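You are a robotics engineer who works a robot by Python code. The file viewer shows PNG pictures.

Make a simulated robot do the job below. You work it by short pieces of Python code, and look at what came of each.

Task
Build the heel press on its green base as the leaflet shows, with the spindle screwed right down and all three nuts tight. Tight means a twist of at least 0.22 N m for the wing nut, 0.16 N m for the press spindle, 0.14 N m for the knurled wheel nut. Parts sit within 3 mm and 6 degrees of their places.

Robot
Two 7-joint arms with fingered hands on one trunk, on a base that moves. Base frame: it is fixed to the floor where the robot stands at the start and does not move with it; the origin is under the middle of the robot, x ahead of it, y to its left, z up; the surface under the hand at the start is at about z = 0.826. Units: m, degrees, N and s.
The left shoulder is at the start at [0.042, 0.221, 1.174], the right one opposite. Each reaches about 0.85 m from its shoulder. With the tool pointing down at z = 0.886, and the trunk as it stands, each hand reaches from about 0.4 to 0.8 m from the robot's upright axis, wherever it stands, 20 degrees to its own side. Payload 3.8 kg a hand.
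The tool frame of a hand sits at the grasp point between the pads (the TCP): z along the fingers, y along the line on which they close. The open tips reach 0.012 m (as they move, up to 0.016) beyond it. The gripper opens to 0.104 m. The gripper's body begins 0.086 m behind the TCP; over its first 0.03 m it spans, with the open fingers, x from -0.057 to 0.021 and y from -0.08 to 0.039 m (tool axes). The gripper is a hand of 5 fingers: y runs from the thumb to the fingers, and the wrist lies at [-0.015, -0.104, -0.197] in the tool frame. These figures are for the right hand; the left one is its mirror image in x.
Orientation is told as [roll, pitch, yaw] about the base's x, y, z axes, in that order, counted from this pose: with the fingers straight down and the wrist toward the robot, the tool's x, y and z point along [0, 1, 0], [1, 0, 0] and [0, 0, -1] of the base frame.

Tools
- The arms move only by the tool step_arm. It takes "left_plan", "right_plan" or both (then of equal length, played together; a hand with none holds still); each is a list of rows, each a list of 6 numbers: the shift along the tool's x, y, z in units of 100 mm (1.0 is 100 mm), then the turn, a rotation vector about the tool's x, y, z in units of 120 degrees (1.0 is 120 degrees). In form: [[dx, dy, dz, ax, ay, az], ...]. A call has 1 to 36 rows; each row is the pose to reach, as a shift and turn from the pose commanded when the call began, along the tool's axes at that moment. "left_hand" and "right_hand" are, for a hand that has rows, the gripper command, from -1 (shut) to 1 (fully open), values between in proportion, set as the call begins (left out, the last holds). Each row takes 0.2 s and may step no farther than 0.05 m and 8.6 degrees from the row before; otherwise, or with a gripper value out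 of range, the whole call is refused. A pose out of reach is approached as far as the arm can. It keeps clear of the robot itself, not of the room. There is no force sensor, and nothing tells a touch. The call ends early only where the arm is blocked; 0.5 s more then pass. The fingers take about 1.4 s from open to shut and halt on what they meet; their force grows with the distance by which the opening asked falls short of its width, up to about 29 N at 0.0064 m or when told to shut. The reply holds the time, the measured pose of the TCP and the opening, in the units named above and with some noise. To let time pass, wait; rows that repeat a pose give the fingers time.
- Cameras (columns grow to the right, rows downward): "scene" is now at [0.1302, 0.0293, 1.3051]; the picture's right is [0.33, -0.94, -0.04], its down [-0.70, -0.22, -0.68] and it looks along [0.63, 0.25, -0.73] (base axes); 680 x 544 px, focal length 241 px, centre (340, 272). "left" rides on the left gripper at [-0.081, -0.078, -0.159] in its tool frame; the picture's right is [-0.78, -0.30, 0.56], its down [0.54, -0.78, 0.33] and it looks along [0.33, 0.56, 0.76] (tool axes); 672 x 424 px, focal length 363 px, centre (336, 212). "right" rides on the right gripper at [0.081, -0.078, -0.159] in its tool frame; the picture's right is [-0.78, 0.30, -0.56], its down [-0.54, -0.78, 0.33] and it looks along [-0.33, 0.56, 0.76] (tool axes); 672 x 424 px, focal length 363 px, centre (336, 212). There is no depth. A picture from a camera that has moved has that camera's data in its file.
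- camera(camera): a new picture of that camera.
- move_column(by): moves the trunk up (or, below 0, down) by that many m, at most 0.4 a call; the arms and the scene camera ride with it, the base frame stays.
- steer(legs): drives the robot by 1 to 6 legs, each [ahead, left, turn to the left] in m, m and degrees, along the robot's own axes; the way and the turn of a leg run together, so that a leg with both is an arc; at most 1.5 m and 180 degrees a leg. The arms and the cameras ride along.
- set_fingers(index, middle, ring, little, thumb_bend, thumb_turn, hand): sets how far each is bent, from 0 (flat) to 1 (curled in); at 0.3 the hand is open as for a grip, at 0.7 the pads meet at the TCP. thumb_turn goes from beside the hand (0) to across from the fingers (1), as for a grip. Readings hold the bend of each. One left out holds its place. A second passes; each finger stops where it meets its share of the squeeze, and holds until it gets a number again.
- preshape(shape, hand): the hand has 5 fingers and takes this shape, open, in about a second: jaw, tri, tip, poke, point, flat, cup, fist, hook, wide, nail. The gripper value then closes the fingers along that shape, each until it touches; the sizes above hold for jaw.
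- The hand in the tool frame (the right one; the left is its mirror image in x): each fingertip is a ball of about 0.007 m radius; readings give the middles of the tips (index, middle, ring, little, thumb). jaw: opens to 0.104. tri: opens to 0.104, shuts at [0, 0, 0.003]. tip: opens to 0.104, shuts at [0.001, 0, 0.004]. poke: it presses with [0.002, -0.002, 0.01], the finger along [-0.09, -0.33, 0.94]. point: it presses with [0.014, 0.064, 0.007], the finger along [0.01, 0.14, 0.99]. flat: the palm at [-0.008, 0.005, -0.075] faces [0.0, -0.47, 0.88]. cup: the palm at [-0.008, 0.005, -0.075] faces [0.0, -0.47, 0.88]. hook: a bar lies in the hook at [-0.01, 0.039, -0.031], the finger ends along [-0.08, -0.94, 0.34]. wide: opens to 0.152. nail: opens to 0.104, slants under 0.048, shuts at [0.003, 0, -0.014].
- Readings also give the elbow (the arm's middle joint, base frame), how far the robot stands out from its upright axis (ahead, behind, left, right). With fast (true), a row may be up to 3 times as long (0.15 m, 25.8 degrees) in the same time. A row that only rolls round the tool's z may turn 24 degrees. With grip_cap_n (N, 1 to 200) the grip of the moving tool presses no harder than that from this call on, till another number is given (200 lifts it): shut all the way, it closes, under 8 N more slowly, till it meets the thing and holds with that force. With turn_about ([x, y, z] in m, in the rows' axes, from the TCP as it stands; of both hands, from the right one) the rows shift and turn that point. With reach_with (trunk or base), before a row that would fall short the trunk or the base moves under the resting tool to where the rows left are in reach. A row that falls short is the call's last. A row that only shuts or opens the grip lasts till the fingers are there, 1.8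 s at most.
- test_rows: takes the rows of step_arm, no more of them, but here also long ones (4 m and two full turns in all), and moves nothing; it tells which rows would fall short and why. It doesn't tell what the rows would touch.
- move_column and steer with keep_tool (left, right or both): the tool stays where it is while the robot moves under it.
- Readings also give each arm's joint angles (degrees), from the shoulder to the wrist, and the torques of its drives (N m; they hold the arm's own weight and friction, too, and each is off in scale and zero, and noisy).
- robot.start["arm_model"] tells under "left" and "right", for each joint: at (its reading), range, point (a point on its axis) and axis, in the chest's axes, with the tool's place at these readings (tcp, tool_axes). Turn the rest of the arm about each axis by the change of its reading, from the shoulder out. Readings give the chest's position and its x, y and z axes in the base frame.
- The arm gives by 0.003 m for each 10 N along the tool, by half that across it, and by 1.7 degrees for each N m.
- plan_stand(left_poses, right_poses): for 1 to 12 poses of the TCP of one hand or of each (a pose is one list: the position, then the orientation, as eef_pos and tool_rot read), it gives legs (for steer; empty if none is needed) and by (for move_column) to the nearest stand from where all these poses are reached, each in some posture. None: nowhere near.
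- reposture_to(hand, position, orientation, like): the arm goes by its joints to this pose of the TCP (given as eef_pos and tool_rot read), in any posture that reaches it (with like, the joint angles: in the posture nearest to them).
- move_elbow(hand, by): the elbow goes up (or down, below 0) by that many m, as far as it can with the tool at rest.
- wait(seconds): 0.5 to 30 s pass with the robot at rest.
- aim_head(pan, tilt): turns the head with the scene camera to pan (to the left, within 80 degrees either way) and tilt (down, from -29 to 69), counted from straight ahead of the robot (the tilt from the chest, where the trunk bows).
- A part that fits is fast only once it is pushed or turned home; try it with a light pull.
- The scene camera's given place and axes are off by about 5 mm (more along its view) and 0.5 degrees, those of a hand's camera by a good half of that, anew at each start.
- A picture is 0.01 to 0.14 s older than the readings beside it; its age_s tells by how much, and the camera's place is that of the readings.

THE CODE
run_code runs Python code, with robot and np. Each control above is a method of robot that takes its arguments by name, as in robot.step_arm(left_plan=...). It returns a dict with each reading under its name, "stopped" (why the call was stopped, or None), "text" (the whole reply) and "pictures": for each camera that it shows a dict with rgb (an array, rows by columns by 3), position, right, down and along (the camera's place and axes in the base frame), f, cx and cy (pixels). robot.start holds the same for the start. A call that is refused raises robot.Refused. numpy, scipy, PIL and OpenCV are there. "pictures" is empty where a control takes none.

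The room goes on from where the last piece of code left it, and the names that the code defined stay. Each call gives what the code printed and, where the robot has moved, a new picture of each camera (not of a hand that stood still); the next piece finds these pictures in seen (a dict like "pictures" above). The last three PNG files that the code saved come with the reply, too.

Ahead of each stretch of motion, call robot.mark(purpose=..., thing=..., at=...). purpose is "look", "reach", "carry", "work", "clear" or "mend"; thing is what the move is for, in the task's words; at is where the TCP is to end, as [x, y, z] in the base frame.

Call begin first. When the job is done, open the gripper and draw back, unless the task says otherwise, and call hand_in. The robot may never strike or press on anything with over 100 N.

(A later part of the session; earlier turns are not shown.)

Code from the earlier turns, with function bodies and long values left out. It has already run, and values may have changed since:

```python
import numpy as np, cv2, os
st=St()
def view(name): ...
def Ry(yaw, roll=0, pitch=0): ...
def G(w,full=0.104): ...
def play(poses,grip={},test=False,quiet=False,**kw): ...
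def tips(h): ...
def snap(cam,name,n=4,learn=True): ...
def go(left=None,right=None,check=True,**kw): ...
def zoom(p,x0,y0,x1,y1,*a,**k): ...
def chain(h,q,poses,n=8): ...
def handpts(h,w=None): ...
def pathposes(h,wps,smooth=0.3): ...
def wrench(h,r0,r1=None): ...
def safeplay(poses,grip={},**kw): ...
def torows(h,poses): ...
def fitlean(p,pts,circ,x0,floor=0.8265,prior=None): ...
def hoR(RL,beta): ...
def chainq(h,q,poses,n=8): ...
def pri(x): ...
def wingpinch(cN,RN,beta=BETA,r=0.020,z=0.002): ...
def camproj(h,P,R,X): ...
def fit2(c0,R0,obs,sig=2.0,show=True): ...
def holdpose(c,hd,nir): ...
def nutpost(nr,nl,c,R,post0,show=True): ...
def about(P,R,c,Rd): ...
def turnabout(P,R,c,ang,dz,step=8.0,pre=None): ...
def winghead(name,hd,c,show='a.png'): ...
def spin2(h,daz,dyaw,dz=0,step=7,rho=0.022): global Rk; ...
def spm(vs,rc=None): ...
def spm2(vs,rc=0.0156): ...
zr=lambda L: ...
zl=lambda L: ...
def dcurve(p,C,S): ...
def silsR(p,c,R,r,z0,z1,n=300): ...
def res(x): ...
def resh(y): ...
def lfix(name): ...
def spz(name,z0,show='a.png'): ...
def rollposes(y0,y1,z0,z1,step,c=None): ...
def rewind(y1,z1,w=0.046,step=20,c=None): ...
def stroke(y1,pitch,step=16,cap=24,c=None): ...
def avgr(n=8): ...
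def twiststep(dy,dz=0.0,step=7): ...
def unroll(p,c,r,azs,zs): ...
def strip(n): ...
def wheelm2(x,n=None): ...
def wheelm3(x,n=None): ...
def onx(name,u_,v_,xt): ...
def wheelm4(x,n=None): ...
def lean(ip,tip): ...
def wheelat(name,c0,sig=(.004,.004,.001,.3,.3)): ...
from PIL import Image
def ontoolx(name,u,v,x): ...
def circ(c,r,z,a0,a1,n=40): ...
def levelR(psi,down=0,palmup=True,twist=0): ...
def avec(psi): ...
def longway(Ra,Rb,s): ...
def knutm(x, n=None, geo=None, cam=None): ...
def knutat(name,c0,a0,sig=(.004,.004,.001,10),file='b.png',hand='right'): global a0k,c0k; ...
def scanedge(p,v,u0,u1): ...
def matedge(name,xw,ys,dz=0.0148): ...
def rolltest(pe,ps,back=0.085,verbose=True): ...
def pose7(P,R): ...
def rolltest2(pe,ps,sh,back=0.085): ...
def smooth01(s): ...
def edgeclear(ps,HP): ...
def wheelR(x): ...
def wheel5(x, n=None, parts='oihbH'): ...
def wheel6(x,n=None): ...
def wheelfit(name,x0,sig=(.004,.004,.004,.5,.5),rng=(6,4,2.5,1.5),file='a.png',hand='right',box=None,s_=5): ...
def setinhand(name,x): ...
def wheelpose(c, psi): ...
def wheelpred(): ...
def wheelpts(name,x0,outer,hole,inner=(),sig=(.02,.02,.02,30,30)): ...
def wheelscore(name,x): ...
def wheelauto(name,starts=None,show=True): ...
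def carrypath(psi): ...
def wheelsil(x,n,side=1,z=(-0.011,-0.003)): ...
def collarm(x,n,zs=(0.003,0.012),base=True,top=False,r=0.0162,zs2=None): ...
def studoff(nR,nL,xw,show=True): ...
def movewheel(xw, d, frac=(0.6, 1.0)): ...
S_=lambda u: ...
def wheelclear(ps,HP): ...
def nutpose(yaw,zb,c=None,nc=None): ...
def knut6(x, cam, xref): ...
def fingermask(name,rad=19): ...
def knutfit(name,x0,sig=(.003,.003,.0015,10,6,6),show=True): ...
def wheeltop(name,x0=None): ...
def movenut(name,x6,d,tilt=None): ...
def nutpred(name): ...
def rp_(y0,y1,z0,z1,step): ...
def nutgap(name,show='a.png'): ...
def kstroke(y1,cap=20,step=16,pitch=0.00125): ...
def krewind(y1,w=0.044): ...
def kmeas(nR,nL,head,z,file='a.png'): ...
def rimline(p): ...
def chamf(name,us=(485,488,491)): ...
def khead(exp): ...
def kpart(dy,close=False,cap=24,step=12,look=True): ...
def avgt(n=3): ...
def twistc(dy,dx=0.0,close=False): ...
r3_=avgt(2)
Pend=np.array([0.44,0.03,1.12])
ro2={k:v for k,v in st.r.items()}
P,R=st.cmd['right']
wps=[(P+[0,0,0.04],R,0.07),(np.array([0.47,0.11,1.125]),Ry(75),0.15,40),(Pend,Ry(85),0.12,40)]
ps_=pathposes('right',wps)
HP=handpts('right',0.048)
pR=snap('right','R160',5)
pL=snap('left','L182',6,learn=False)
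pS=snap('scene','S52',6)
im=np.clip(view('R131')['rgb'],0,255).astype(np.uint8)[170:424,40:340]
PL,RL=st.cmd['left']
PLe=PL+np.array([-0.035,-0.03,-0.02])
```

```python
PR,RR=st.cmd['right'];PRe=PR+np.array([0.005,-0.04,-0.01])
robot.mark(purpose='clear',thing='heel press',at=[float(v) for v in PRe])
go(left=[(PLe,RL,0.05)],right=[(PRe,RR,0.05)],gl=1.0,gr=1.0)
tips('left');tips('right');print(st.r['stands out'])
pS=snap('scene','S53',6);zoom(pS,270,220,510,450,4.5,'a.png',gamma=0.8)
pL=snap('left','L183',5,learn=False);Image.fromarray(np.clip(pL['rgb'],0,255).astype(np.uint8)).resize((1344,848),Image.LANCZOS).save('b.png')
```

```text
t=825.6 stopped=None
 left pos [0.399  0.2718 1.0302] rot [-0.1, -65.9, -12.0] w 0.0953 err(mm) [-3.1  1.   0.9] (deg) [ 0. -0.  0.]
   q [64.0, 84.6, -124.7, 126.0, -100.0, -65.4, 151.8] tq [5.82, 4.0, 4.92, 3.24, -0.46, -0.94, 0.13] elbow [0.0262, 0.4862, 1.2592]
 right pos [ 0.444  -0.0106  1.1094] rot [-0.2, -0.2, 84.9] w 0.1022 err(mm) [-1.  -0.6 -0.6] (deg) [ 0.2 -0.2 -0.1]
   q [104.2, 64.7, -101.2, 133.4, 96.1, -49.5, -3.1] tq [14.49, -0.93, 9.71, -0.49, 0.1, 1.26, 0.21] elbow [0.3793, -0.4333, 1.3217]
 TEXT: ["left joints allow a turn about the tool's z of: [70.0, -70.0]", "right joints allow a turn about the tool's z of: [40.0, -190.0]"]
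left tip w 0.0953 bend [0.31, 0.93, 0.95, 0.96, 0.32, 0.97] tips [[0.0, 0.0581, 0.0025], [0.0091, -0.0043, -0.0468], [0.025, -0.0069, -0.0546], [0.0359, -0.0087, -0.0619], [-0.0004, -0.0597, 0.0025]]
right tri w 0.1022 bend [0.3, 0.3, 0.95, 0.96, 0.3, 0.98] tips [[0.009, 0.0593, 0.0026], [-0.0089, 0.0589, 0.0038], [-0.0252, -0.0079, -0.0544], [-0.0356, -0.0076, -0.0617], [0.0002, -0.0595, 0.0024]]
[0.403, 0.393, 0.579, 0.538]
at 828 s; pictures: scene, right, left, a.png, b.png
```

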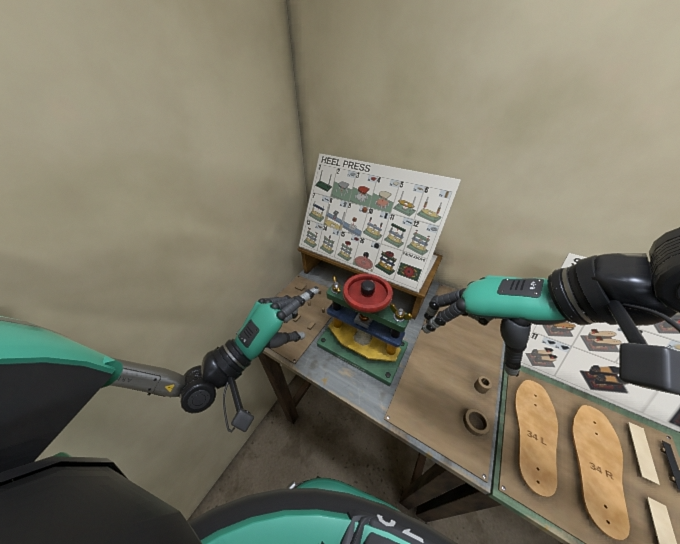

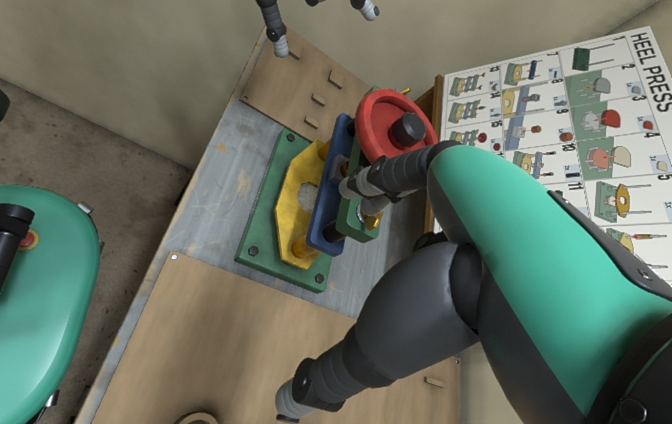

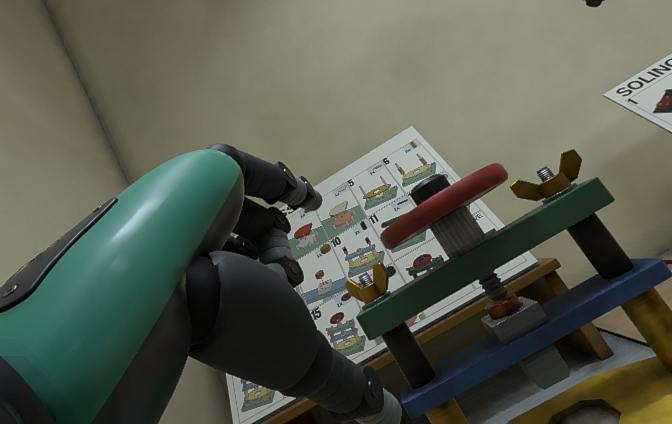

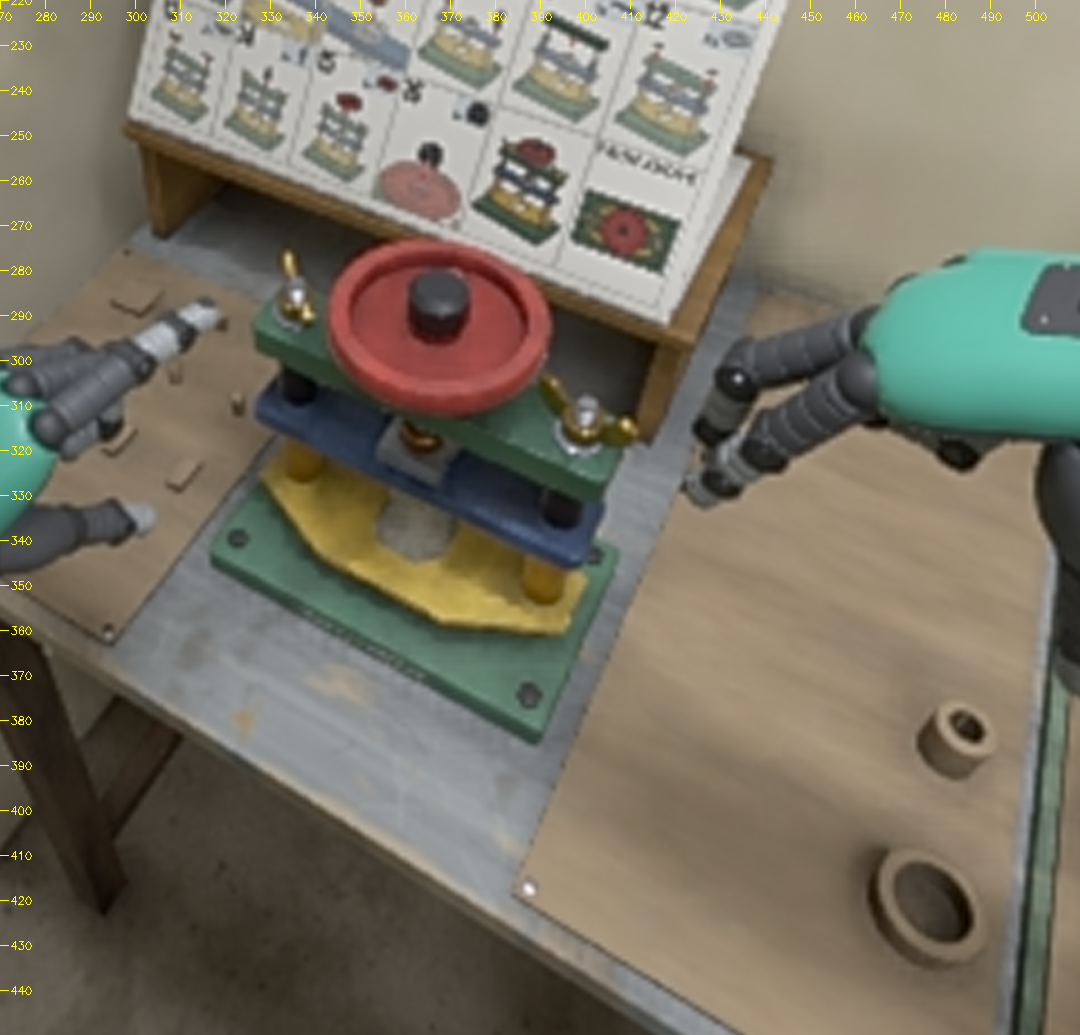

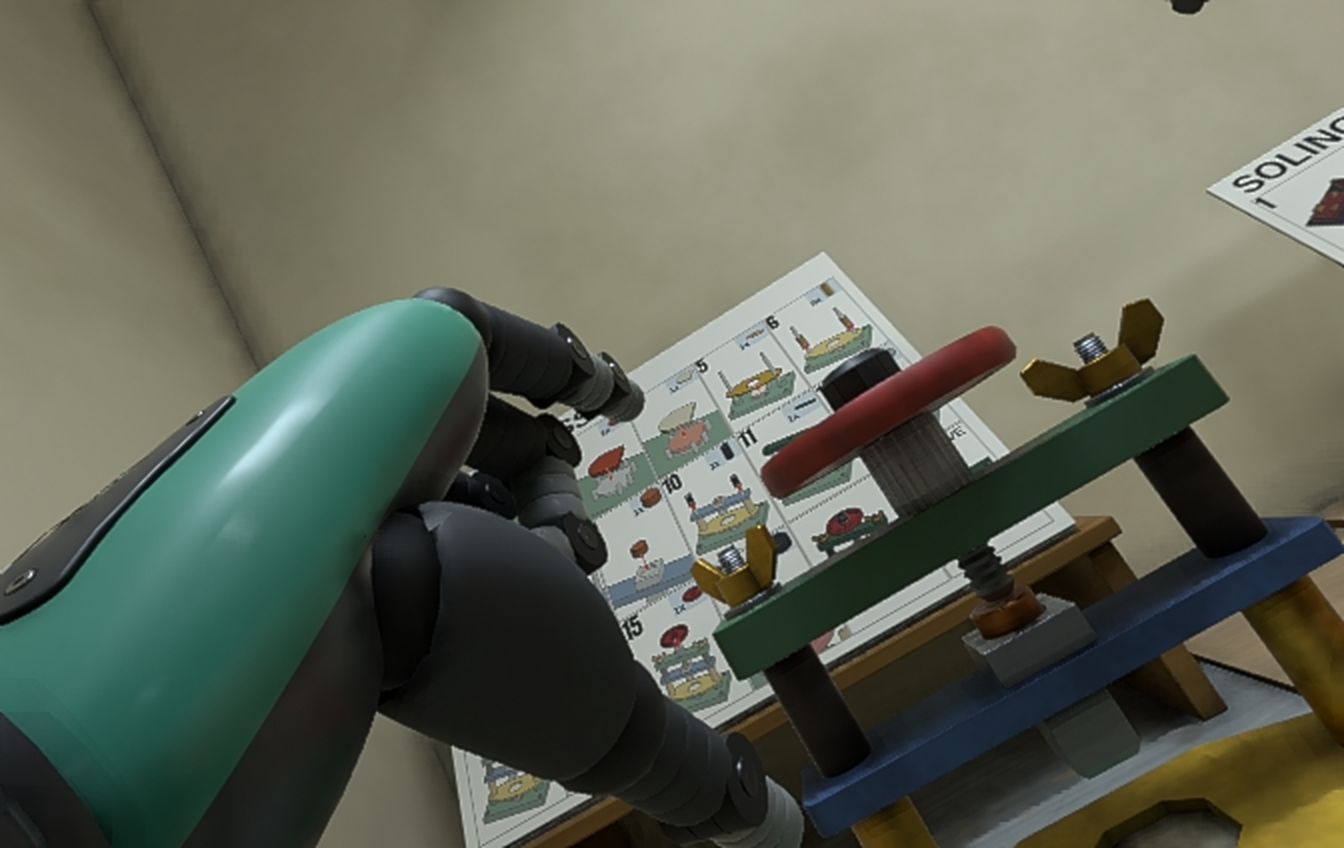

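Request:
hand_in()

```text
Handed in.
```

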